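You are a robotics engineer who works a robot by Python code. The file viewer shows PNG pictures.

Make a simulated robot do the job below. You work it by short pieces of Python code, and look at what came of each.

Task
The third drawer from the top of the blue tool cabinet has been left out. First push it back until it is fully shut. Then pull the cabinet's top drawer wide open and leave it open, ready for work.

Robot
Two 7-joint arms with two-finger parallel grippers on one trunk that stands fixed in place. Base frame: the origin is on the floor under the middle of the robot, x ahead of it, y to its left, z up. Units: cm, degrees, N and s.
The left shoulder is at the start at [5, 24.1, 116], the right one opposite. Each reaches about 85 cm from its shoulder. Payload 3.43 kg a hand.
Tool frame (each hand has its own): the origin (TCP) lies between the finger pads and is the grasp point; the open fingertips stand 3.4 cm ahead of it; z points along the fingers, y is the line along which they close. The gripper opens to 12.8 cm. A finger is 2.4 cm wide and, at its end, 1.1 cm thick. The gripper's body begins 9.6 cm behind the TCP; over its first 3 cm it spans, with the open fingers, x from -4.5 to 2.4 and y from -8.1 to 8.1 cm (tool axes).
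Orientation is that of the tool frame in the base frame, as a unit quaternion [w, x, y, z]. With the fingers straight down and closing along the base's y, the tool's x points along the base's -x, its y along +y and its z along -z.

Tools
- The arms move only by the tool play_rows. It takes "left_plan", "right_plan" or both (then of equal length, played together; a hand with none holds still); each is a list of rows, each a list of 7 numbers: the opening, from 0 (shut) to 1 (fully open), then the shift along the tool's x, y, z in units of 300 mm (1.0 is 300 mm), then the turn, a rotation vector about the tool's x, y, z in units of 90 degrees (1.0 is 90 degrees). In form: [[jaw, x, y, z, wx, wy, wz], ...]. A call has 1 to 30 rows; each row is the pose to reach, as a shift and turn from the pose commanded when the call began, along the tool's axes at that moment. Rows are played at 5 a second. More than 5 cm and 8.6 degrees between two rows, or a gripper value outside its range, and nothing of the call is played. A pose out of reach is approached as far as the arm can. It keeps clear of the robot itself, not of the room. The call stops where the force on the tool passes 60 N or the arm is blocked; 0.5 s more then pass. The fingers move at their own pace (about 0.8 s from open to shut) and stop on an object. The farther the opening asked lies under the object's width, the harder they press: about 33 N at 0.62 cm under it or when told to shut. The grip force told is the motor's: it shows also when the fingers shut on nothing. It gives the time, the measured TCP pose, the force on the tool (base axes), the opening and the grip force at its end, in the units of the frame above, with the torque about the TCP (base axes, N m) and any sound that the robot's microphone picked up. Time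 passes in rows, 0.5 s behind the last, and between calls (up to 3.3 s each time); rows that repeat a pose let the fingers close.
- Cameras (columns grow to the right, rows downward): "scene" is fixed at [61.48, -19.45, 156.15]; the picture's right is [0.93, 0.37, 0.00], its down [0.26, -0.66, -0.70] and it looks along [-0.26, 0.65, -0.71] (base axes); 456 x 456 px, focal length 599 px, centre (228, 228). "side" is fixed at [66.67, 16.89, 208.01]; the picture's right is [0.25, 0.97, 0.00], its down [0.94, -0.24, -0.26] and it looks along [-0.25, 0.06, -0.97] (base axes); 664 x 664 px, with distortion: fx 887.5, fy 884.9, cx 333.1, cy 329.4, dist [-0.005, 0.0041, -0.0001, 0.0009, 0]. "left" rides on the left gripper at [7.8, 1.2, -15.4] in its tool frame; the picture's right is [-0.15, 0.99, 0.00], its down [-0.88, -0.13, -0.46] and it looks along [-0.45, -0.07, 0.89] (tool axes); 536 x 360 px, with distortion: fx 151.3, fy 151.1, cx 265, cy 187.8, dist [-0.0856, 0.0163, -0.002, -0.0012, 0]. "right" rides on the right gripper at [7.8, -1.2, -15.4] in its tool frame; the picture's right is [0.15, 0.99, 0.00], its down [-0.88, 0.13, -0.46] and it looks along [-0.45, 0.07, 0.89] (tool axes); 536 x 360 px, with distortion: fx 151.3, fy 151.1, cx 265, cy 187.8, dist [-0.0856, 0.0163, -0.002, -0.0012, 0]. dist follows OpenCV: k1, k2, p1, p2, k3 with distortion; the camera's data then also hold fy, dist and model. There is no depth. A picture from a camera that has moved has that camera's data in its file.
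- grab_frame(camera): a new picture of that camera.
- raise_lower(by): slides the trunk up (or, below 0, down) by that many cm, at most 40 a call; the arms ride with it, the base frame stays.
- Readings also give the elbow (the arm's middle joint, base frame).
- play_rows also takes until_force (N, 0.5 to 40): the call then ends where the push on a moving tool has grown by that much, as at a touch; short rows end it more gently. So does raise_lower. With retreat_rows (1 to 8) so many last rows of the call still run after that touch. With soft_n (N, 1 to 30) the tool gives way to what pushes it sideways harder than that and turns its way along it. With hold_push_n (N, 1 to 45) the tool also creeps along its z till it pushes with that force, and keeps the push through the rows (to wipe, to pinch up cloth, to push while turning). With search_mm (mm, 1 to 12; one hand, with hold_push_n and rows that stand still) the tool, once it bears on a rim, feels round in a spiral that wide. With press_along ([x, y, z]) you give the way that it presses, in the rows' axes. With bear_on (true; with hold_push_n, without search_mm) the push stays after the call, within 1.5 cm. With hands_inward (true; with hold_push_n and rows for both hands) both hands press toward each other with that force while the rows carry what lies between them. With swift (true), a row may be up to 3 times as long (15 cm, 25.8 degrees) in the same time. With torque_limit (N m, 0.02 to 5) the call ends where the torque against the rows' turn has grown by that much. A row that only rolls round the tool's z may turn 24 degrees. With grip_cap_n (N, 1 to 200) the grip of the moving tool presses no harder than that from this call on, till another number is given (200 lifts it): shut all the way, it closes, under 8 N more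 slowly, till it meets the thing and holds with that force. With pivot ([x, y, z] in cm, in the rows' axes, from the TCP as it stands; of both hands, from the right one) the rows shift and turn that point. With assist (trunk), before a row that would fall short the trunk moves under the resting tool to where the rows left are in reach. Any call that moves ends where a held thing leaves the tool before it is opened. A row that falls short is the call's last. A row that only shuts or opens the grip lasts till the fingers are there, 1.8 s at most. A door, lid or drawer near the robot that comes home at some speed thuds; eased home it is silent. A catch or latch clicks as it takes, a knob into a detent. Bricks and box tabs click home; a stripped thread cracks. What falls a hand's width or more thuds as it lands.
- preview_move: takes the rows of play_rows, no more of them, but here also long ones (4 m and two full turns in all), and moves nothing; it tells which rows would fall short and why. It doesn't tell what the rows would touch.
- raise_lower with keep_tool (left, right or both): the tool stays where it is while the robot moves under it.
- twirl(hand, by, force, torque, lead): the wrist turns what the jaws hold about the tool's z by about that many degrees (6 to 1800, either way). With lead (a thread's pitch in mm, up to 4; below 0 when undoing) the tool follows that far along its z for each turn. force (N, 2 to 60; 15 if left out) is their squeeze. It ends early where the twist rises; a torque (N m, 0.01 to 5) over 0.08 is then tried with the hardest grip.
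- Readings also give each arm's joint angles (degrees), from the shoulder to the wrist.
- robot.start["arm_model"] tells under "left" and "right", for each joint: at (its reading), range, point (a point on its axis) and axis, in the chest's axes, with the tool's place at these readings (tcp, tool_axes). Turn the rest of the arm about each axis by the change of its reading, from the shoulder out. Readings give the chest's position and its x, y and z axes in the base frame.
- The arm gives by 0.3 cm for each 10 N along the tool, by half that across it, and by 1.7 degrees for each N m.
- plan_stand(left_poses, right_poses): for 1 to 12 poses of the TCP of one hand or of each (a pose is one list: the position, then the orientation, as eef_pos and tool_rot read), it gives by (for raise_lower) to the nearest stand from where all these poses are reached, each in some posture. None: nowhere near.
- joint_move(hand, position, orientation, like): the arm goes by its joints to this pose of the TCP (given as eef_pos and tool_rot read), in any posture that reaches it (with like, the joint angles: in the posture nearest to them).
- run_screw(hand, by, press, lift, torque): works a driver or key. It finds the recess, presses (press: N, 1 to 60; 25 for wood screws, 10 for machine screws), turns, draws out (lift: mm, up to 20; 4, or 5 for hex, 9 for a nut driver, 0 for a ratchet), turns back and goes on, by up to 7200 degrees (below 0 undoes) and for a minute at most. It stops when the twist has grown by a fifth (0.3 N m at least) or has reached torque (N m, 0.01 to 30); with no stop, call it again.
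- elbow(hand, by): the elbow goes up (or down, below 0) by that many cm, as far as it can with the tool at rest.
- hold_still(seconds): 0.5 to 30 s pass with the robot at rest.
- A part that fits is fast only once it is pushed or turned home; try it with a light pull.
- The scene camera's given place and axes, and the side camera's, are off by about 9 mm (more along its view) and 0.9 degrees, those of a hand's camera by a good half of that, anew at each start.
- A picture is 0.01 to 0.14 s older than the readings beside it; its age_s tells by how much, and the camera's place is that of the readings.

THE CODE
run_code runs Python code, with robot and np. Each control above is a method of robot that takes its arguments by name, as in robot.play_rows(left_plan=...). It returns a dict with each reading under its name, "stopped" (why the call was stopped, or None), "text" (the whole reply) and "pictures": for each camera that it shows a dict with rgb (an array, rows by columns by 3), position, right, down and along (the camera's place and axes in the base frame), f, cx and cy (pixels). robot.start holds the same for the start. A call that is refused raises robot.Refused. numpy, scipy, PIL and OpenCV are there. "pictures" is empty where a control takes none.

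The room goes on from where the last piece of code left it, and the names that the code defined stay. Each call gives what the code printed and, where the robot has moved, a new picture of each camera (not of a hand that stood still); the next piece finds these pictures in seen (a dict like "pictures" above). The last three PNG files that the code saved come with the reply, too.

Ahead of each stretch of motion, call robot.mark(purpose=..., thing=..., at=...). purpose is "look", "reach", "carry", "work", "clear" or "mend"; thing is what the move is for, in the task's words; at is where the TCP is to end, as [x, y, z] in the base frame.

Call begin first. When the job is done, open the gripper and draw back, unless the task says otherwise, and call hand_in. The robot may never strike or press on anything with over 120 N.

Request:
begin()

```text
The code runs in /workdir/runs/start0.
time_s: 0.0
left_eef_pos: [29.79, 40.04, 111.53]
left_tool_rot: [0.0, 0.0, 1.0, 0.001]
left_ft_force: [-0.2, 0.1, -0.5]
left_torque: [0.01, -0.02, 0.0]
left_finger_gap: 12.78
left_gripper_force: 0.0
left_joint angles: [17.5, 114.9, 6.0, 117.3, 122.9, -99.3, 27.5]
left_elbow: [3.04, 52.24, 129.44]
right_eef_pos: [37.31, 0.54, 115.71]
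right_tool_rot: [0.0, 0.0, 1.0, 0.0]
right_ft_force: [0.3, 0.2, 1.4]
right_torque: [-0.01, 0.0, 0.0]
right_finger_gap: 12.81
right_gripper_force: 0.1
right_joint angles: [121.2, 10.9, -84.2, 87.6, -59.3, 101.8, -98.4]
right_elbow: [31.24, -27.78, 132.07]
trunk travel left (down, up): [-33.1, 7.0]
chest position: [-0.04, -0.01, 115.94]
chest axes: [[1.0, -0.0002, 0.0], [0.0002, 1.0, 0.0], [0.0, 0.0, 1.0]]
at 0 s; pictures: scene, right, left, side
```

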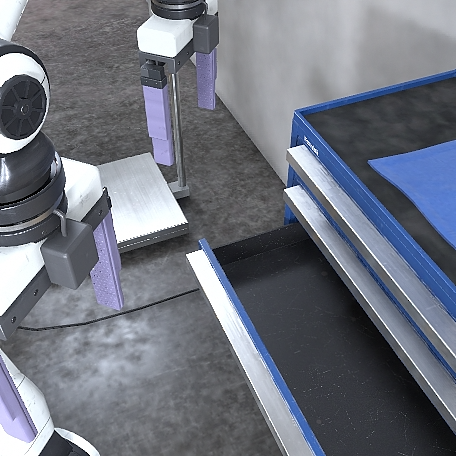

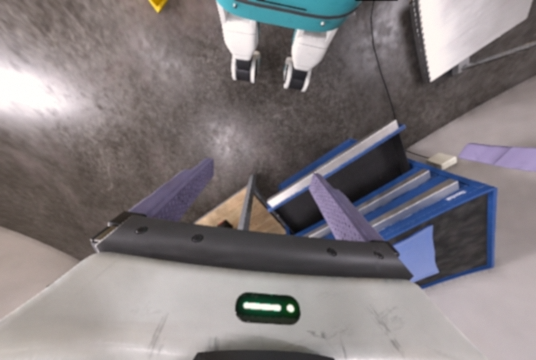

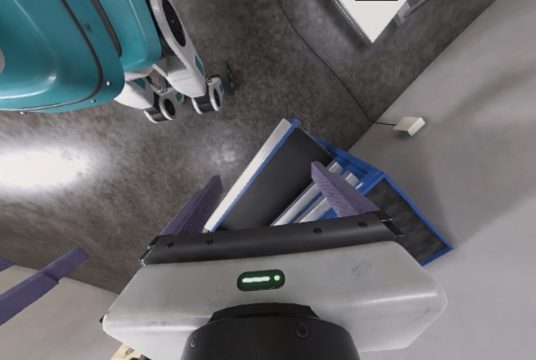

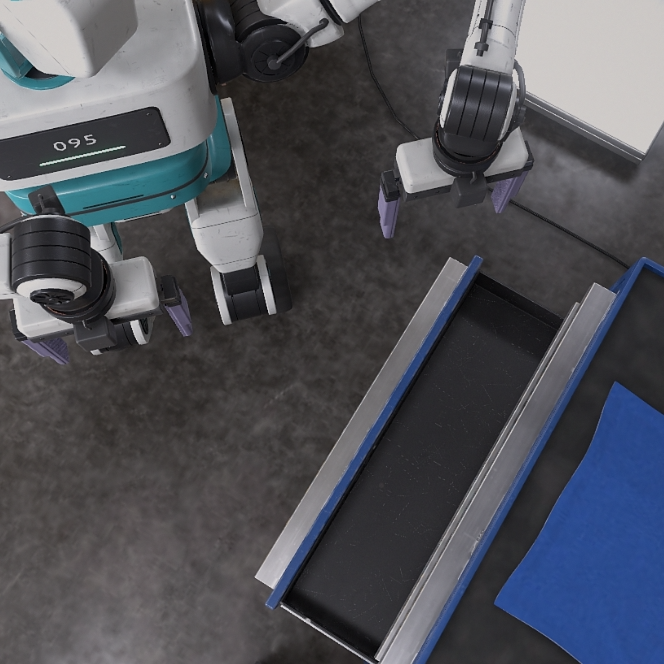

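```python
import cv2, os
from PIL import Image
S=robot.start
print(S.keys())
P=S['pictures']
for k,v in P.items():
    print(k,{a:(b if a!='rgb' else b.shape) for a,b in v.items()})
print(S['arm_model'])
print(os.getcwd(), os.listdir('.'))
def crop(img,box,sc,name):
    im=Image.fromarray(np.asarray(img).astype(np.uint8)).crop(box)
    im=im.resize((int(im.width*sc),int(im.height*sc)),Image.BICUBIC); im.save(name)
crop(P['scene']['rgb'],(156,56,456,456),3,'a.png')
crop(P['side']['rgb'],(224,224,664,664),2.5,'b.png')
crop(P['right']['rgb'],(236,90,536,300),4,'c.png')
```

```text
dict_keys(['stopped', 'text', 'time_s', 'left_eef_pos', 'left_tool_rot', 'left_ft_force', 'left_torque', 'left_finger_gap', 'left_gripper_force', 'left_joint angles', 'left_elbow', 'right_eef_pos', 'right_tool_rot', 'right_ft_force', 'right_torque', 'right_finger_gap', 'right_gripper_force', 'right_joint angles', 'right_elbow', 'trunk travel left (down, up)', 'chest position', 'chest axes', 'pictures', 'arm_model'])
scene {'position': array([ 61.48, -19.45, 156.15]), 'right': array([0.9278, 0.3731, 0.    ]), 'down': array([ 0.2647, -0.6582, -0.7047]), 'along': array([-0.2629,  0.6539, -0.7095]), 'f': 599.2, 'cx': 228.0, 'cy': 228.0, 'age_s': 0.049, 'rgb': (456, 456, 3)}
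right {'position': array([ 29.51,  -0.64, 130.95]), 'right': array([-1.455e-01,  9.893e-01,  9.000e-04]), 'down': array([0.8803, 0.129 , 0.4565]), 'along': array([ 0.4516,  0.0672, -0.8897]), 'f': 151.3, 'cx': 265.0, 'cy': 187.8, 'fy': 151.1, 'dist': array([-0.0856,  0.0163, -0.002 , -0.0012,  0.    ]), 'model': 'radial', 'age_s': 0.035, 'rgb': (360, 536, 3)}
left {'position': array([ 21.77,  41.12, 126.73]), 'right': array([1.467e-01, 9.892e-01, 3.000e-04]), 'down': array([ 0.8801, -0.1305,  0.4566]), 'along': array([ 0.4516, -0.0667, -0.8897]), 'f': 151.3, 'cx': 265.0, 'cy': 187.8, 'fy': 151.1, 'dist': array([-0.0856,  0.0163, -0.002 , -0.0012,  0.    ]), 'model': 'radial', 'age_s': 0.025, 'rgb': (360, 536, 3)}
side {'position': array([ 66.67,  16.89, 208.01]), 'right': array([0.2471, 0.969 , 0.    ]), 'down': array([ 0.9367, -0.2389, -0.2562]), 'along': array([-0.2482,  0.0633, -0.9666]), 'f': 887.5, 'cx': 333.1, 'cy': 329.4, 'fy': 884.9, 'dist': array([-0.005 ,  0.0041, -0.0001,  0.0009,  0.    ]), 'model': 'radial', 'age_s': 0.084, 'rgb': (664, 664, 3)}
{'left': {'at': [17.46, 114.88, 6.01, 117.33, 122.85, -99.29, 27.5], 'range': [[-66.0, 170.0], [-23.0, 147.0], [-147.0, 147.0], [2.0, 144.0], [-164.0, 164.0], [-115.0, 115.0], [-172.0, 172.0]], 'point': [[5.0, 17.68, 0.0], [5.0, 24.12, 0.0], [3.83, 32.55, 3.73], [2.93, 52.15, 13.22], [11.95, 49.35, 15.84], [29.81, 40.05, 19.13], [29.81, 40.05, 13.63]], 'axis': [[0.0, -1.0, 0.0], [0.9539, 0.0, 0.3], [0.1262, -0.9072, -0.4013], [0.3706, 0.4183, -0.8292], [-0.8754, 0.4557, -0.1614], [-0.4618, -0.887, 0.0003], [0.0002, 0.0003, 1.0]], 'slides': [False, False, False, False, False, False, False], 'tcp': [29.81, 40.05, -4.47], 'tool_axes': [[-1.0, 0.0, 0.0002], [0.0, 1.0, -0.0003], [-0.0002, -0.0003, -1.0]]}, 'right': {'at':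 [121.2, 10.93, -84.23, 87.63, -59.27, 101.78, -98.39], 'range': [[-66.0, 170.0], [-23.0, 147.0], [-147.0, 147.0], [2.0, 144.0], [-164.0, 164.0], [-115.0, 115.0], [-172.0, 172.0]], 'point': [[5.0, -17.67, 0.0], [5.0, -24.11, 0.0], [12.81, -25.88, 4.73], [31.25, -28.04, 16.13], [34.31, -19.2, 19.1], [37.24, 0.55, 23.27], [37.25, 0.55, 17.77]], 'axis': [[0.0, -1.0, 0.0], [0.518, 0.0, -0.8554], [0.8399, -0.1896, 0.5086], [-0.5317, -0.0987, 0.8412], [0.144, 0.9682, 0.2046], [-0.9891, 0.1472, -0.0005], [0.0006, 0.0004, -1.0]], 'slides': [False, False, False, False, False, False, False], 'tcp': [37.26, 0.56, -0.33], 'tool_axes': [[-1.0, 0.0012, -0.0006], [0.0012, 1.0, 0.0005], [0.0006, 0.0004, -1.0]]}}
/workdir/runs/start0 ['now.json', '.link', '.new', '.mark', '.shown', 'printed.txt', 'pics']
at 0 s; pictures: a.png, b.png, c.png
```

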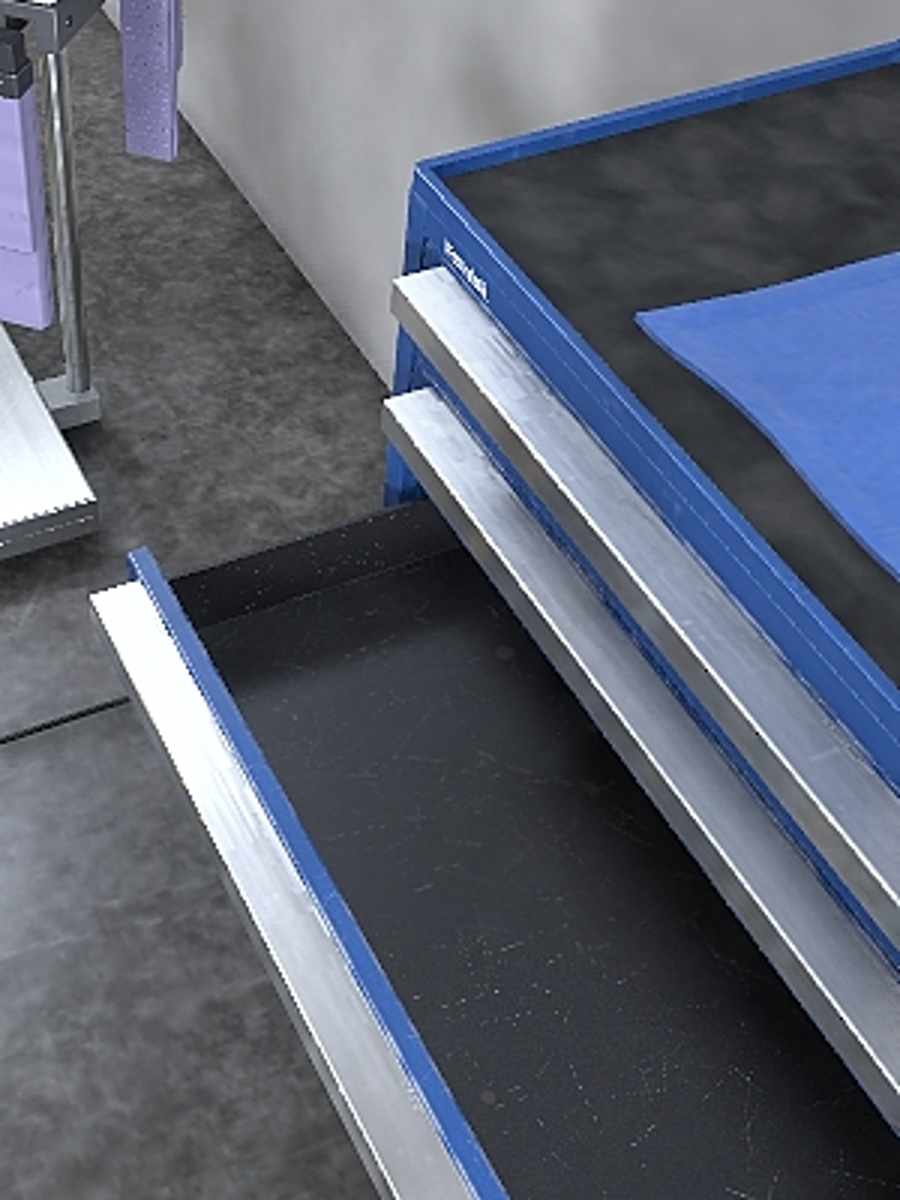

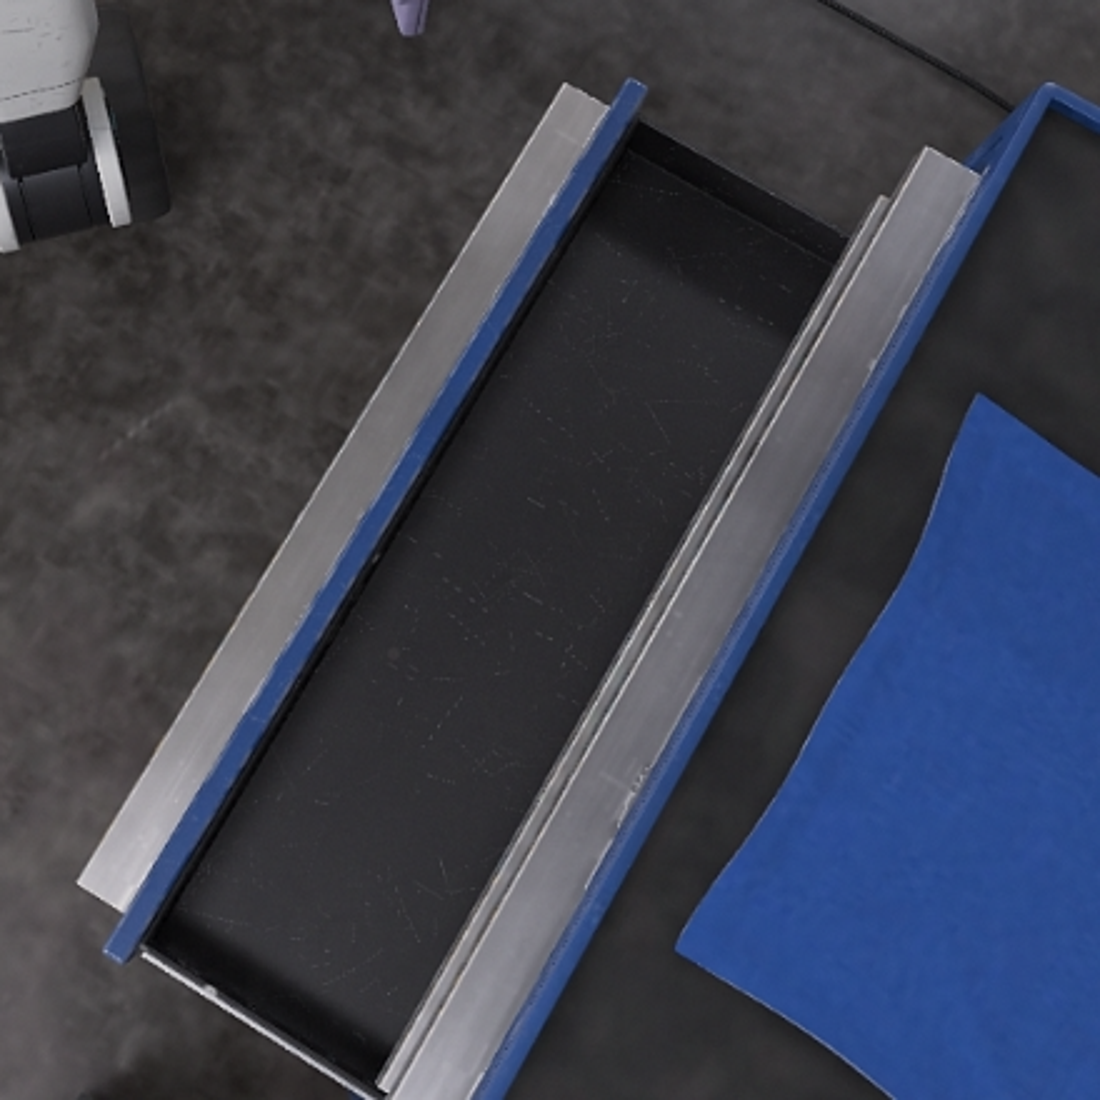

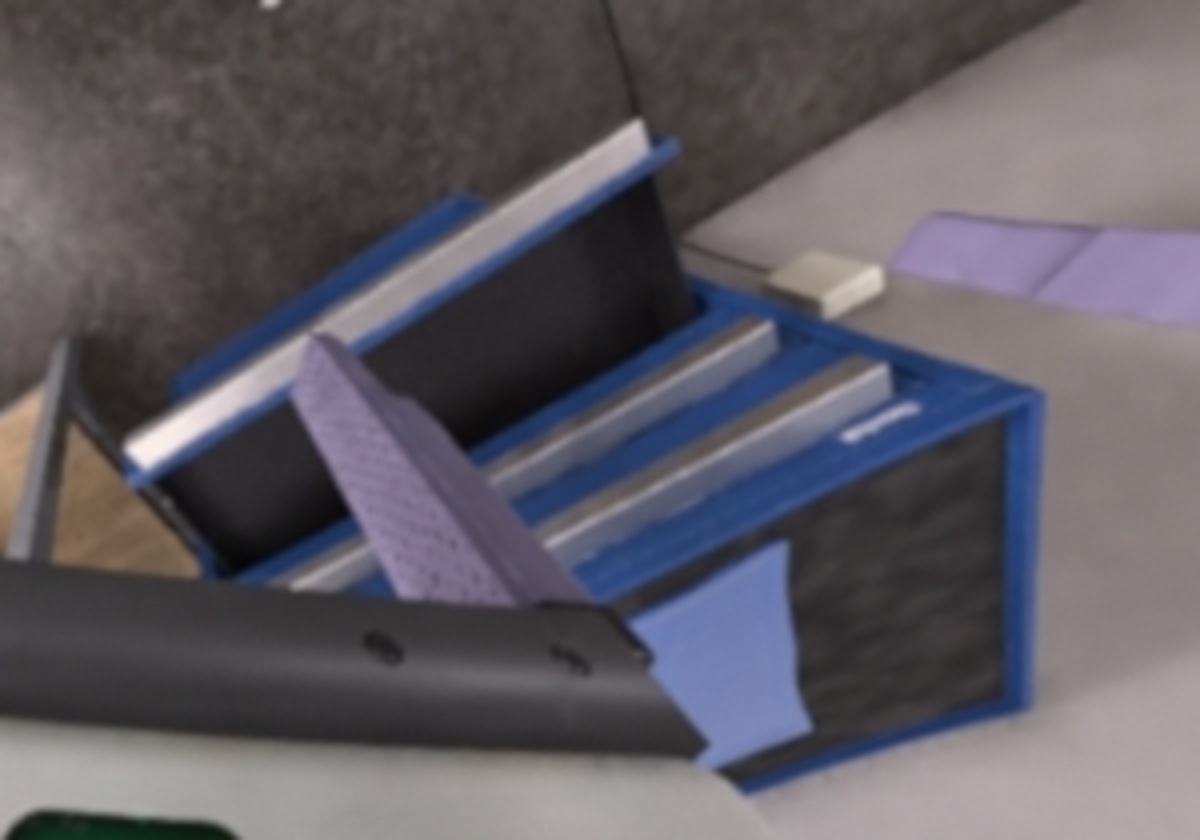

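```python
crop(P['left']['rgb'],(186,100,466,280),4.5,'a.png')
crop(P['scene']['rgb'],(270,95,370,245),8,'b.png')
crop(P['scene']['rgb'],(170,220,260,310),10,'c.png')
```

```text
at 0 s; pictures: a.png, b.png, c.png
```

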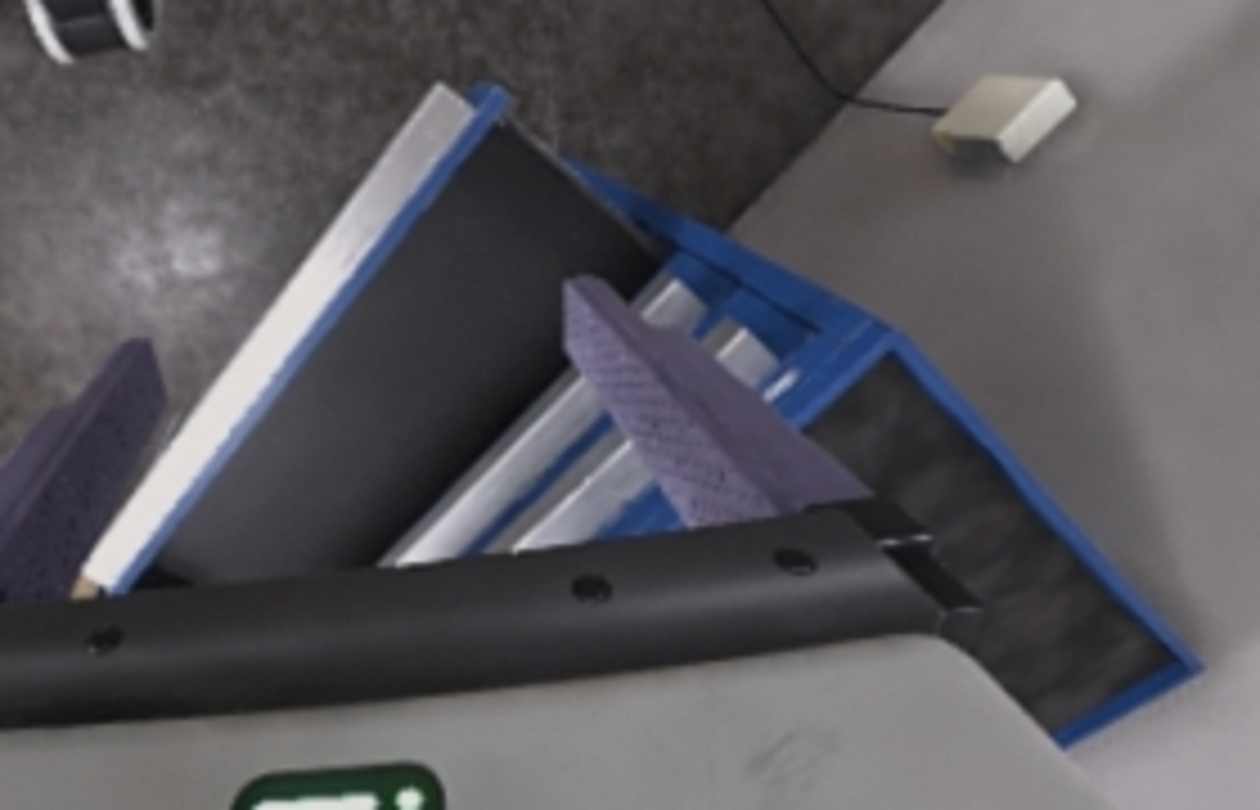

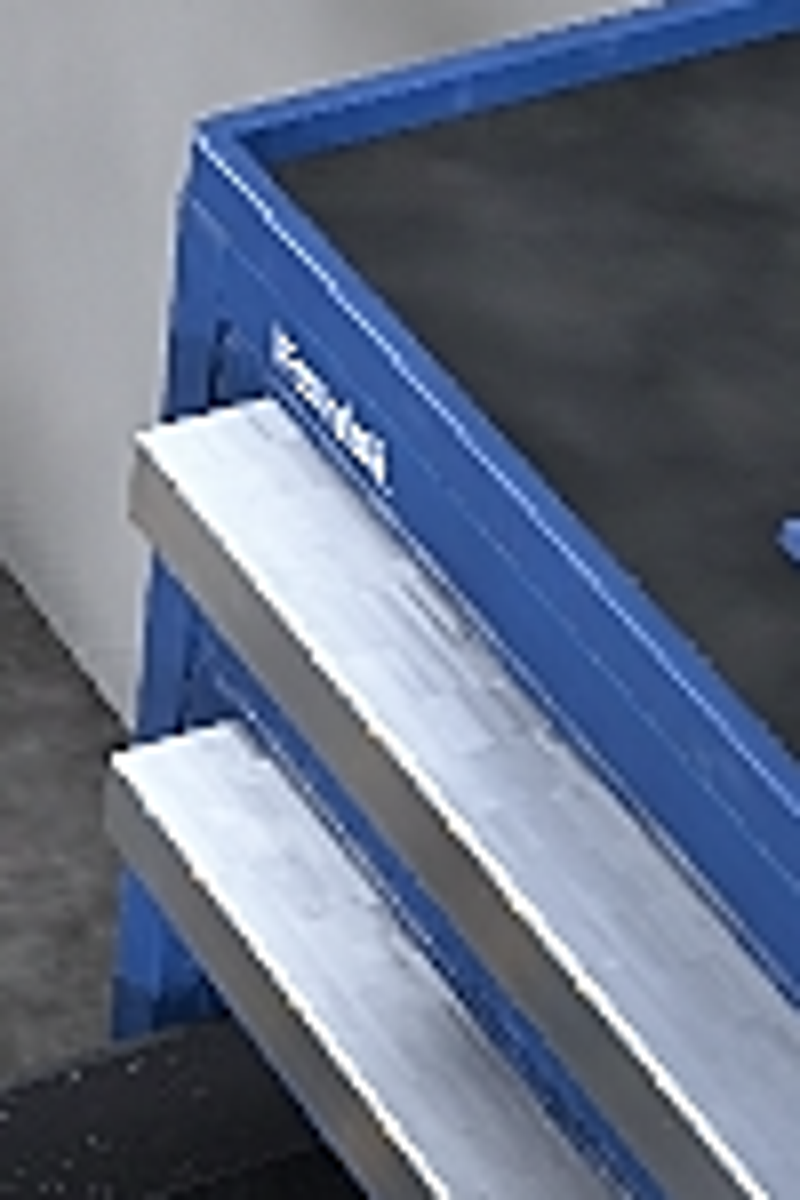

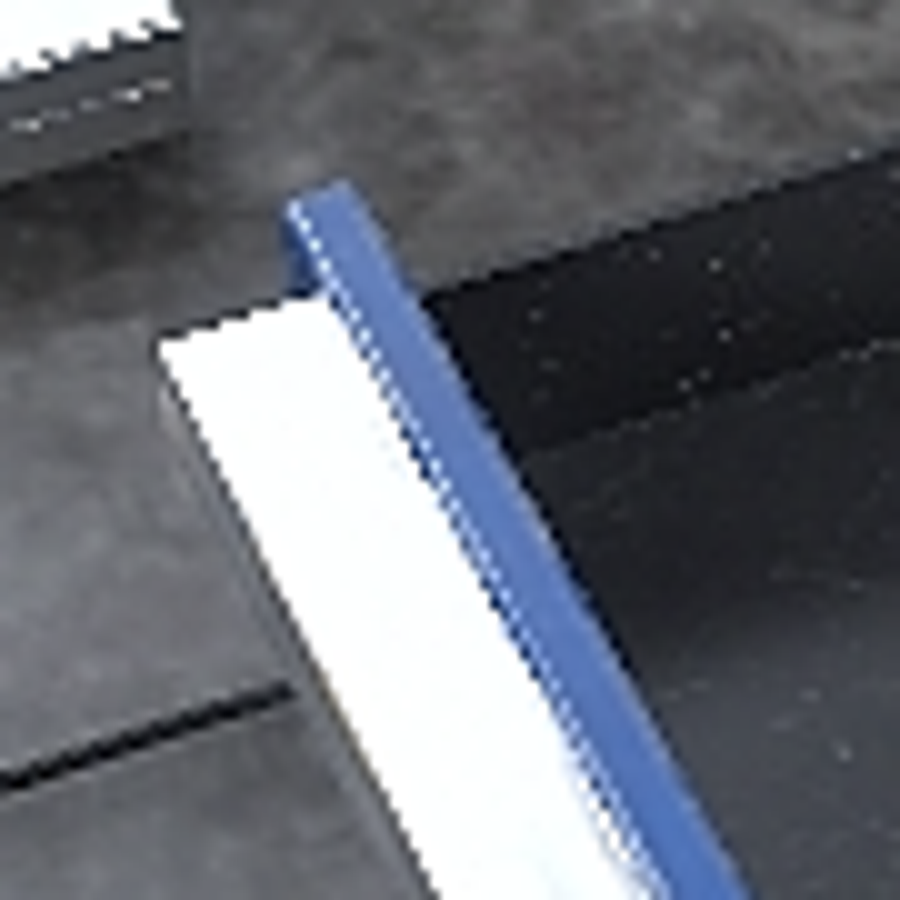

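```python
from scipy.spatial.transform import Rotation as Rot, Slerp
def K(c): return np.array([[c['f'],0,c['cx']],[0,c.get('fy',c['f']),c['cy']],[0,0,1.]])
def Rm(c): return np.array([c['right'],c['down'],c['along']])
def ray(c,uv):
    d=np.array(c.get('dist',np.zeros(5)),float)
    x=cv2.undistortPointsIter(np.array([[uv]],float),K(c),d,None,None,(3,100,1e-9))[0,0]
    v=Rm(c).T@np.array([x[0],x[1],1]); return np.array(c['position']),v/np.linalg.norm(v)
def proj(c,p):
    q=Rm(c)@(np.array(p,float)-c['position'])
    d=np.array(c.get('dist',np.zeros(5)),float)
    return cv2.projectPoints(q[None],np.zeros(3),np.zeros(3),K(c),d)[0][0,0]
def tri(obs):
    A=np.zeros((3,3));b=np.zeros(3)
    for c,uv in obs:
        o,v=ray(c,uv);M=np.eye(3)-np.outer(v,v);A+=M;b+=M@o
    p=np.linalg.solve(A,b)
    return p,[np.round(proj(c,p)-uv,1) for c,uv in obs]
sc=lambda x,y:(P['scene'],np.array([270+x/8,95+y/8])-.5)
sc2=lambda x,y:(P['scene'],np.array([170+x/10,220+y/10])-.5)
sd=lambda x,y:(P['side'],np.array([224+x/2.5,224+y/2.5])-.5)
rr=lambda x,y:(P['right'],np.array([236+x/4,90+y/4])-.5)
ll=lambda x,y:(P['left'],np.array([186+x/4.5,100+y/4.5])-.5)
pts={
'h3_far_front':[sc2(158,342),sd(565,83),rr(640,120),ll(440,84)],
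'h3_far_back':[sc2(330,295),sd(610,107),ll(474,108)],
'h3_near_front':[sd(77,882),rr(125,447),ll(87,573)],
'd3_far_back':[sc2(345,180),sd(647,86),rr(681,150),ll(513,100)],
'h1_far_front':[sc(135,435),sd(927,147),rr(887,364),ll(745,328)],
'h1_far_back':[sc(275,398),sd(981,176),rr(891,393),ll(779,362)],
'h2_far_front':[sc(112,757),sd(882,196),rr(772,322),ll(675,281)],
'top_corner':[sc(198,125),sd(1045,82),rr(1043,392),ll(897,330)],
'cloth':[(P['scene'],np.array([156+636/3,56+314/3])-.5),sd(979,393),rr(787,540)],
}
for k,o in pts.items():
    p,e=tri(o);print(k,p.round(2),e)
    if len(o)>2: print('   first two',tri(o[:2])[0].round(2),' last two',tri(o[-2:])[0].round(2))
```

```text
h3_far_front [24.78 47.12 73.38] [array([-6.7, -0. ]), array([ 1.6, -1.7]), array([-2.2,  2.9]), array([1.2, 0.6])]
   first two [25.91 46.58 74.62]  last two [24.14 46.54 74.61]
h3_far_back [27.34 49.49 72.98] [array([-6. ,  1.3]), array([2. , 0.7]), array([1.3, 2.3])]
   first two [28.25 48.91 74.56]  last two [26.71 49.44 71.55]
h3_near_front [65.71  5.5  72.58] [array([2.2, 0.7]), array([-0.1, -0.2]), array([-0.6,  0. ])]
   first two [65.51  5.38 73.17]  last two [66.    5.59 72.27]
d3_far_back [26.46 52.15 73.74] [array([-6.2, -0.7]), array([ 2.3, -1.3]), array([-2.6,  2.7]), array([0.9, 0.3])]
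   first two [27.49 51.52 74.8 ]  last two [25.82 51.49 75.16]
h1_far_front [38.87 61.33 91.85] [array([-5.8, -0.3]), array([ 2.2, -2.9]), array([-5.3,  1.7]), array([2.1, 1.5])]
   first two [39.76 60.6  92.69]  last two [37.62 59.79 93.6 ]
h1_far_back [41.25 63.66 91.89] [array([-6.2, -0.4]), array([ 2.4, -2.6]), array([-5.5,  1.9]), array([2.1, 1.2])]
   first two [42.14 62.87 92.78]  last two [39.79 61.83 93.8 ]
h2_far_front [38.95 61.23 82.56] [array([-5.8, -0.1]), array([ 1.7, -2.3]), array([-3.6,  1.9]), array([1.9, 1. ])]
   first two [39.85 60.54 83.57]  last two [37.74 59.71 84.54]
top_corner [38.12 66.97 96.29] [array([-6. , -1.2]), array([ 3. , -2.4]), array([-8.3,  1.1]), array([2. , 2.2])]
   first two [38.96 66.22 96.9 ]  last two [36.84 65.04 98.07]
cloth [53.42 58.1  96.34] [array([-4.6, -1.5]), array([ 3.9, -1.9]), array([-3.6,  1.3])]
   first two [53.92 57.33 96.88]  last two [52.98 57.82 96.68]
at 0 s; pictures: none, as the robot has not moved
```

```python
crop(P['scene']['rgb'],(120,0,240,180),6,'a.png')
crop(P['scene']['rgb'],(0,150,150,456),4,'b.png')
im=np.asarray(P['side']['rgb'])
a=np.vstack([im[120:260,360:560],im[245:385,0:200]])
crop(a,(0,0,200,280),5,'c.png')
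```

```text
at 0 s; pictures: a.png, b.png, c.png
```

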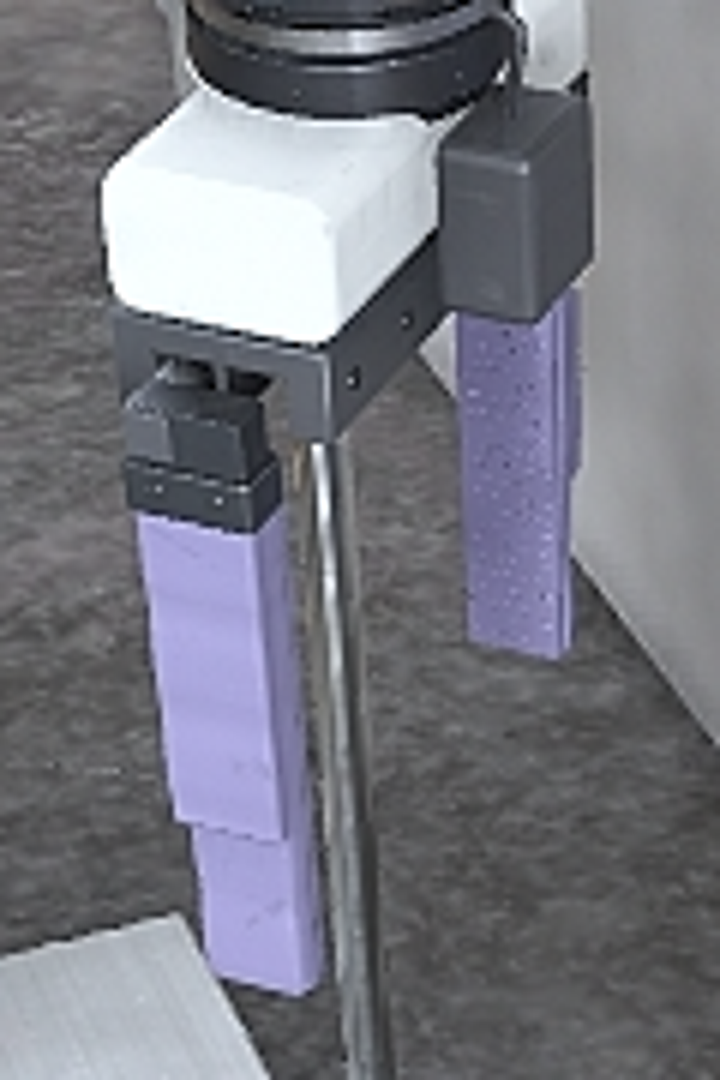

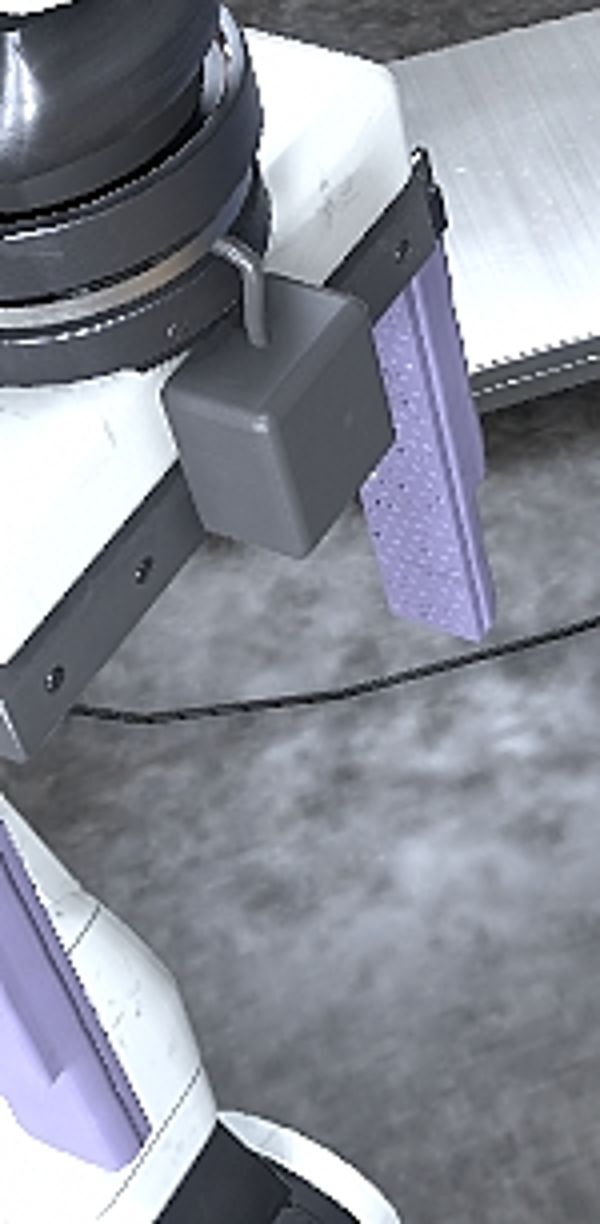

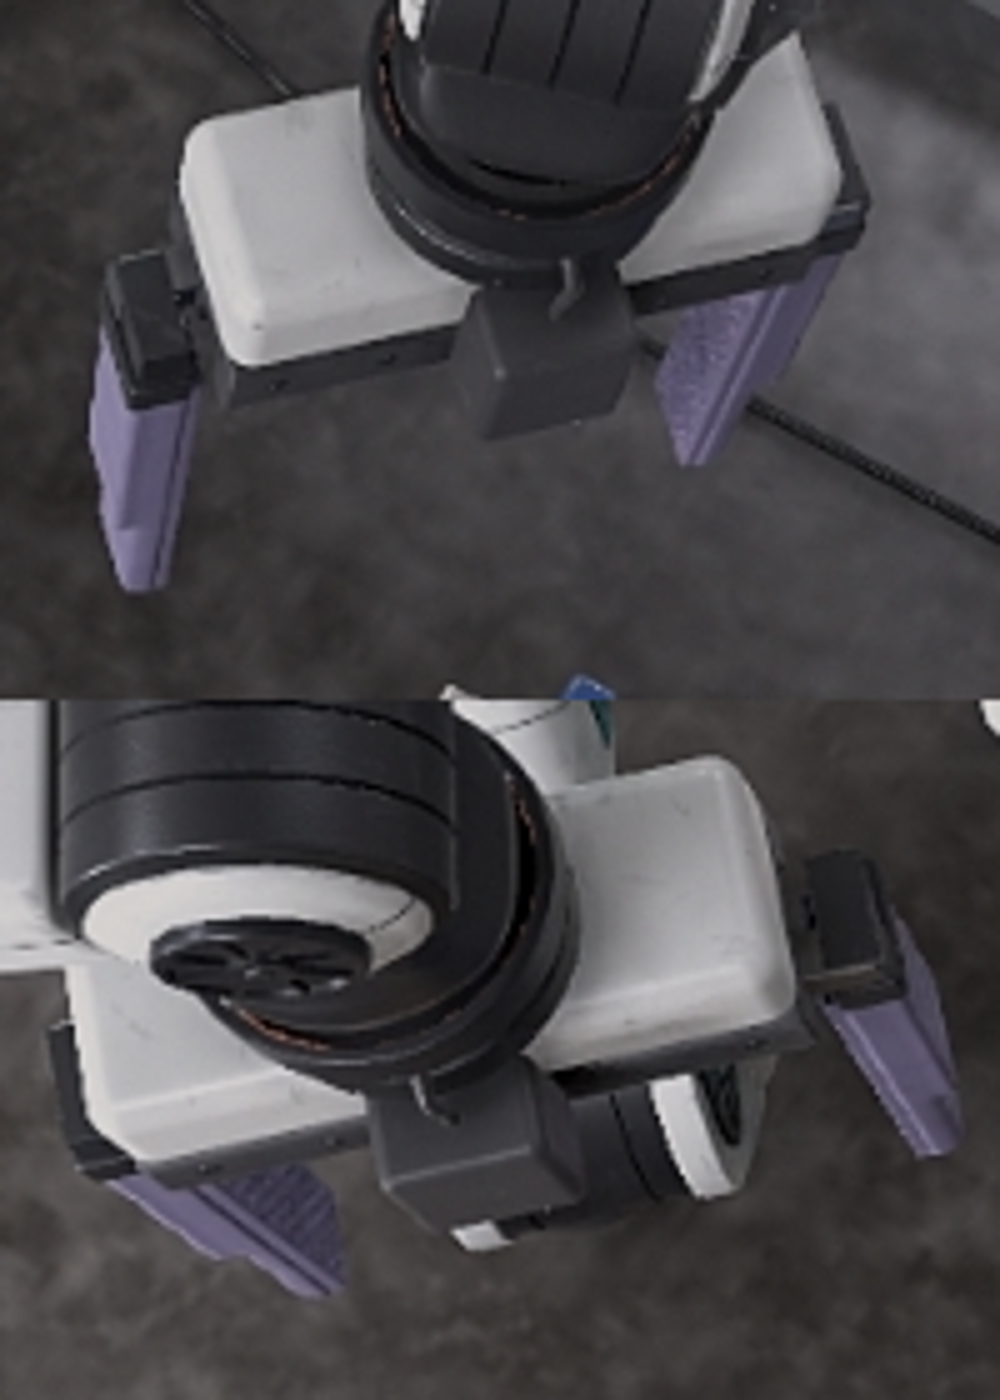

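```python
from scipy.optimize import least_squares
cams=['scene','side','right','left']
def adj(c,d):
    c=dict(c);R=Rot.from_rotvec(np.radians(d[3:])).as_matrix()@Rm(c)
    c['position']=np.array(c['position'])+Rm(c).T@d[:3];c['right'],c['down'],c['along']=R;return c
def nm(c): return [k for k in cams if P[k] is c][0]
known=[('scene',(120+470/6,643/6),(28.59,46.43,108.13)),('scene',(120+558/6,659/6),(30.99,46.43,108.13)),
('scene',(120+322/6,978/6),(30.99,33.65,108.13)),('scene',(392/4,150+613/4),(36.11,6.945,112.31)),('scene',(481/4,150+641/4),(38.51,6.945,112.31)),
('side',(360+683/5,120+466/5),(30.99,46.43,108.13)),('side',(360+166/5,120+586/5),(30.99,33.65,108.13)),
('side',(915/5,245+457/5),(38.51,6.945,112.31)),('side',(348/5,245+588/5),(38.51,-5.865,112.31))]
for k,uv,p in known: print(k,(proj(P[k],p)-(np.array(uv)-.5)).round(1))
pts['h1_far_low']=[sc(128,512),rr(860,355)]
pts['h2_far_low']=[sc(106,828),rr(750,315)]
pts['h2_near_front']=[sd(377,1085)]
pts['h3_near_back']=[sd(124,912)]
pts['top_back']=[rr(1031,708),ll(1203,668)]
names=['ox','oy','yaw','z1','z2','z3','L','dep','out','lip','tz','tu','tn','tD']
def model(m):
    ox,oy,yaw,z1,z2,z3,L,dep,out,lip,tz,tu,tn,tD=m
    n=np.array([np.cos(np.radians(yaw)),np.sin(np.radians(yaw)),0]);u=np.array([n[1],-n[0],0]);o=np.array([ox,oy,0]);Z=np.array([0,0,1.])
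    f=lambda a,b,z:o+a*u+b*n+z*Z
    return {'h3_far_front':f(0,-out,z3),'h3_far_back':f(0,dep-out,z3),'h3_near_front':f(L,-out,z3),'h3_near_back':f(L,dep-out,z3),
     'h1_far_front':f(0,0,z1),'h1_far_back':f(0,dep,z1),'h2_far_front':f(0,0,z2),'h2_near_front':f(L,0,z2),'h1_far_low':f(0,0,z1-lip),'h2_far_low':f(0,0,z2-lip),
     'top_corner':f(tu,tn,tz),'top_back':f(tu,tn+tD,tz)}
def res(x):
    C={k:adj(P[k],x[14+6*i:20+6*i]) for i,k in enumerate(cams)};M=model(x[:14]);r=[]
    for k,p in M.items():
        for c,uv in pts[k]: r+=list((proj(C[nm(c)],p)-uv)/0.5)
    for k,uv,p in known: r+=list((proj(C[k],p)-(np.array(uv)-.5))/1.5)
    for i,k in enumerate(cams):
        s=1 if i<2 else .6
        r+=list(x[14+6*i:20+6*i]/(s*np.array([.5,.5,.8,.55,.55,.55])))
    return np.array(r)
x0=np.r_[39,61,45,92,83,73,58,3.3,20,2,96.5,-4,3.5,40,np.zeros(24)]
sol=least_squares(res,x0);sd_=np.sqrt(np.diag(np.linalg.inv(sol.jac.T@sol.jac)))
for a,b,c in zip(names,sol.x,sd_):print(a,round(b,2),round(c,2))
print(sol.x[14:].reshape(4,6).round(2),sol.cost,len(sol.fun))
```

```text
scene [-11.3  -6. ]
scene [-10.6  -5.1]
scene [-11.3  -6.1]
scene [-18.6  -0.7]
scene [-18.    0.2]
side [ 0.9 -6.1]
side [ 2.3 -5.7]
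side [ 1.7 -1.9]
side [ 1.8 -0.5]
ox 38.39 0.14
oy 61.25 0.23
yaw 44.9 0.15
z1 92.42 0.29
z2 82.94 0.33
z3 73.59 0.38
L 58.22 0.26
dep 3.32 0.05
out 20.02 0.1
lip 2.11 0.08
tz 96.86 0.28
tu -4.53 0.09
tn 3.38 0.08
tD 45.04 0.49
[[-0.78 -0.17 -1.63 -0.12  0.48 -0.02]
 [ 0.37 -0.12 -0.42 -0.19  0.07  0.62]
 [ 0.3   0.16  0.63 -0.05  0.13 -0.08]
 [ 0.16  0.13 -0.94  0.04 -0.07 -0.12]] 23.716118909059272 110
at 0 s; pictures: none, as the robot has not moved
```

```python
m=sol.x[:14];yaw=m[2]
n=np.array([np.cos(np.radians(yaw)),np.sin(np.radians(yaw)),0]);u=np.array([n[1],-n[0],0]);O=np.array([m[0],m[1],0]);Z=np.array([0,0,1.])
cab=lambda a,b,z:O+a*u+b*n+z*Z
tocab=lambda p:np.array([(np.array(p)-O)@u,(np.array(p)-O)@n,p[2]])
def q2R(q): return Rot.from_quat([q[1],q[2],q[3],q[0]])
def R2q(R): q=R.as_quat();return [q[3],q[0],q[1],q[2]]
def ori(rel,pitch=0,side=1):
    a=np.radians(yaw+rel);h=np.array([np.cos(a),np.sin(a),0]);z=h*np.cos(np.radians(pitch))-Z*np.sin(np.radians(pitch))
    x=side*np.cross(Z,h);return Rot.from_matrix(np.array([x,np.cross(z,x),z]).T)
def rows(p0,R0,poses):
    return [[float(j)]+list(map(float,R0.inv().apply(np.array(p)-p0)/30))+list(map(float,(R0.inv()*R).as_rotvec(degrees=True)/90)) for j,p,R in poses]
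p0=np.array(S['left_eef_pos']);R0=q2R(S['left_tool_rot'])
def plan(a,rel,side):
    R=ori(rel,0,side)
    return [(0,cab(a,-27,85),ori(rel,20,side)),(0,cab(a,-27,72.5),R),(0,cab(a,-15,72.5),R),(0,cab(a,-3.5,72.5),R),(0,cab(a,-8,75),R),(.4,cab(a,-8,91.4),R),(.4,cab(a,-.5,91.4),R)]+[(0,cab(a,-b,91.4),R) for b in (10,20,25,30,33,36,39,42)]
for side in (1,-1):
  for a,rel in [(8,-30),(15,-45),(25,-45)]:
    r=robot.preview_move(left_plan=rows(p0,R0,plan(a,rel,side)))
    print(side,a,rel,r['text'],'\n')
print(r.keys())
```

```text
1 8 -30 left hand would fall short: row 1, 2, 3, 4, 5, 6, 7, 8, 9, 10, 11, 12, 13, 14, 15 (row 1: joint 4 at its end (1 is at the shoulder); short by 19.9 cm and 72.0 degrees; another posture of the arm reaches the last pose; with assist the robot looks for a place from which the rows are in reach) 

1 15 -45 left hand would fall short: row 1, 2, 3, 4, 5, 6, 7, 8, 9, 10, 11, 12, 13, 14, 15 (row 1: joint 4 at its end (1 is at the shoulder); short by 20.4 cm and 80.0 degrees; another posture of the arm reaches the last pose; with assist the robot looks for a place from which the rows are in reach) 

1 25 -45 left hand would fall short: row 1, 2, 3, 4, 5, 6, 7, 8, 9, 10, 11, 12, 13, 14, 15 (row 1: joint 4 at its end (1 is at the shoulder); short by 22.4 cm and 78.0 degrees; no clear posture reaches the last pose from here; it does with the tool turned by [0.0, 0.0, -30.0] degrees about the base axes; with assist the robot looks for a place from which the rows are in reach) 

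-1 8 -30 left hand would fall short: row 1, 2, 3, 4, 5, 6, 7, 8, 9, 10, 11, 12, 13, 14, 15 (row 1: joint 4 at its end (1 is at the shoulder); short by 16.8 cm and 74.0 degrees; no clear posture reaches the last pose from here; it does with the tool turned by [-3.0, 10.0, -11.0] degrees about the base axes; with assist the robot looks for a place from which the rows are in reach) 

-1 15 -45 left hand would fall short: row 1, 2, 3, 13, 14, 15 (row 1: joint 4 at its end (1 is at the shoulder); short by 15.6 cm and 61.0 degrees; no clear posture reaches the last pose from here; it does with the tool turned by [0.0, -21.0, -21.0] degrees about the base axes; with assist the robot looks for a place from which the rows are in reach) 

-1 25 -45 left hand would fall short: row 1, 2, 3, 13, 14, 15 (row 1: joint 4 at its end (1 is at the shoulder); short by 17.9 cm and 62.0 degrees; no clear posture reaches the last pose from here; with assist the robot looks for a place from which the rows are in reach) 

dict_keys(['stopped', 'text', 'left hand would fall short', 'pictures'])
at 0 s; pictures: scene, side
```

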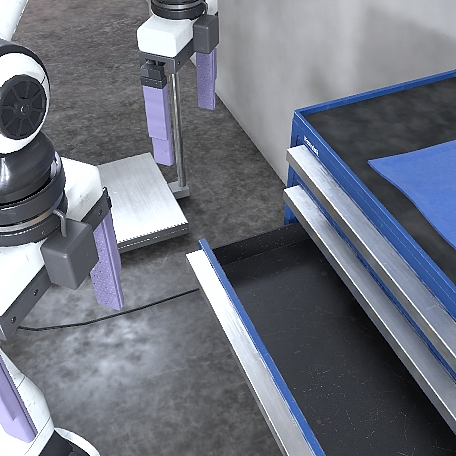

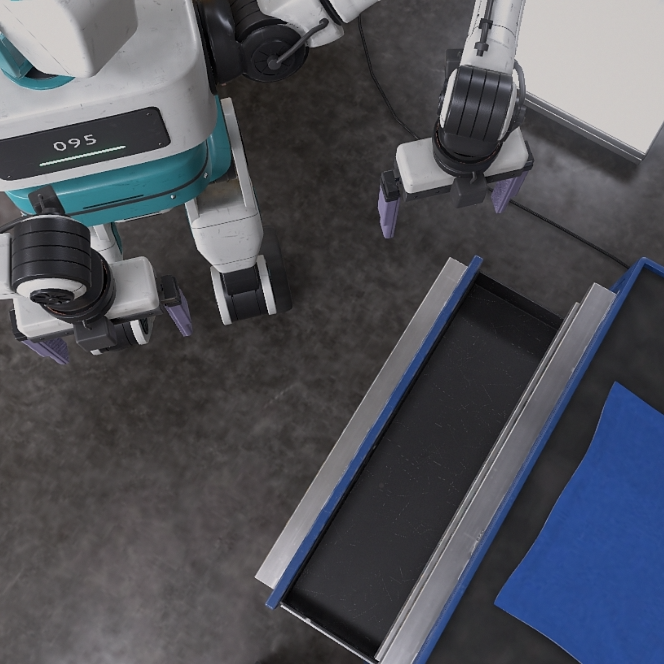

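```python
AM=S['arm_model']
def rotm(a,t):
    a=a/np.linalg.norm(a);Kx=np.array([[0,-a[2],a[1]],[a[2],0,-a[0]],[-a[1],a[0],0]]);return np.eye(3)+np.sin(t)*Kx+(1-np.cos(t))*Kx@Kx
def fk(q,h='left',cz=115.94):
    A=AM[h];R=np.eye(3);t=np.array([0,0,cz]);ps=[];ax=[]
    for i in range(7):
        p=np.array(A['point'][i]);a=np.array(A['axis'][i]);ps.append(R@p+t);ax.append(R@a)
        Ri=rotm(a,np.radians(q[i]-A['at'][i]));t=t+R@(p-Ri@p);R=R@Ri
    return R@np.array(A['tcp'])+t,R@np.array(A['tool_axes']).T,np.array(ps),np.array(ax)
def ik(p,R,q0,h='left',cz=115.94,it=60):
    q=np.array(q0,float);rg=np.array(AM[h]['range']);Rt=R.as_matrix()
    for _ in range(it):
        t,Rc,ps,ax=fk(q,h,cz);e=np.r_[p-t,20*Rot.from_matrix(Rt@Rc.T).as_rotvec()]
        if np.linalg.norm(e)<.02:break
        J=np.vstack([np.cross(ax,t-ps).T,20*ax.T]);dq=np.degrees(J.T@np.linalg.solve(J@J.T+1*np.eye(6),e))
        dq*=min(1,20/np.abs(dq).max());q=np.clip(q+dq,rg[:,0],rg[:,1])
    return q,np.linalg.norm(e)
C={k:adj(P[k],sol.x[14+6*i:20+6*i]) for i,k in enumerate(cams)}
print('cabinet frame of shoulders',tocab([5,24.1,116]),tocab([5,-24.1,116]),'origin',tocab([0,0,0]))
import time
t0=time.time()
for side in (1,-1):
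  for a,rel in [(5,0),(5,-20),(5,-40),(10,-30),(10,-45),(15,-45),(15,-60),(20,-60),(25,-60),(29,-70)]:
    out=[]
    for T in (25,30,34,38,42):
        r=robot.plan_stand(left_poses=[list(map(float,cab(a,-b,91.4)))+list(map(float,R2q(ori(rel,0,side)))) for b in (.5,T/2,T+.5)])
        out.append(r.get('by',r['text']))
    print(side,a,rel,out,round(time.time()-t0))
    if time.time()-t0>100:break
print(r)
```

```text
cabinet frame of shoulders [  2.74560588 -49.87509664 116.        ] [ 36.88576414 -83.89993453 116.        ] origin [ 16.28613751 -70.42902578   0.        ]
1 5 0 [0.0, None, None, None, None] 0
1 5 -20 [0.0, 0.0, 0.0, 0.0, None] 1
1 5 -40 [0.0, 0.0, 0.0, 0.0, 0.0] 1
1 10 -30 [0.0, 0.0, 0.0, 0.0, None] 1
1 10 -45 [0.0, 0.0, 0.0, 0.0, 0.0] 1
1 15 -45 [0.0, 0.0, 0.0, 0.0, 0.0] 2
1 15 -60 [0.0, 0.0, 0.0, 0.0, 0.0] 2
1 20 -60 [0.0, 0.0, 0.0, 0.0, 0.0] 2
1 25 -60 [0.0, 0.0, 0.0, 0.0, None] 3
1 29 -70 [0.0, 0.0, 0.0, 0.0, None] 3
-1 5 0 [0.0, None, None, None, None] 3
-1 5 -20 [0.0, 0.0, None, None, None] 4
-1 5 -40 [0.0, 0.0, 0.0, 0.0, None] 4
-1 10 -30 [0.0, 0.0, None, None, None] 4
-1 10 -45 [0.0, 0.0, 0.0, None, None] 5
-1 15 -45 [0.0, 0.0, None, None, None] 5
-1 15 -60 [0.0, 0.0, 0.0, 0.0, None] 5
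-1 20 -60 [0.0, 0.0, 0.0, None, None] 6
-1 25 -60 [0.0, 0.0, 0.0, None, None] 6
-1 29 -70 [0.0, 0.0, 0.0, None, None] 6
{'stopped': None, 'text': 'by: None', 'by': None, 'pictures': {}}
at 0 s; pictures: scene, side
```

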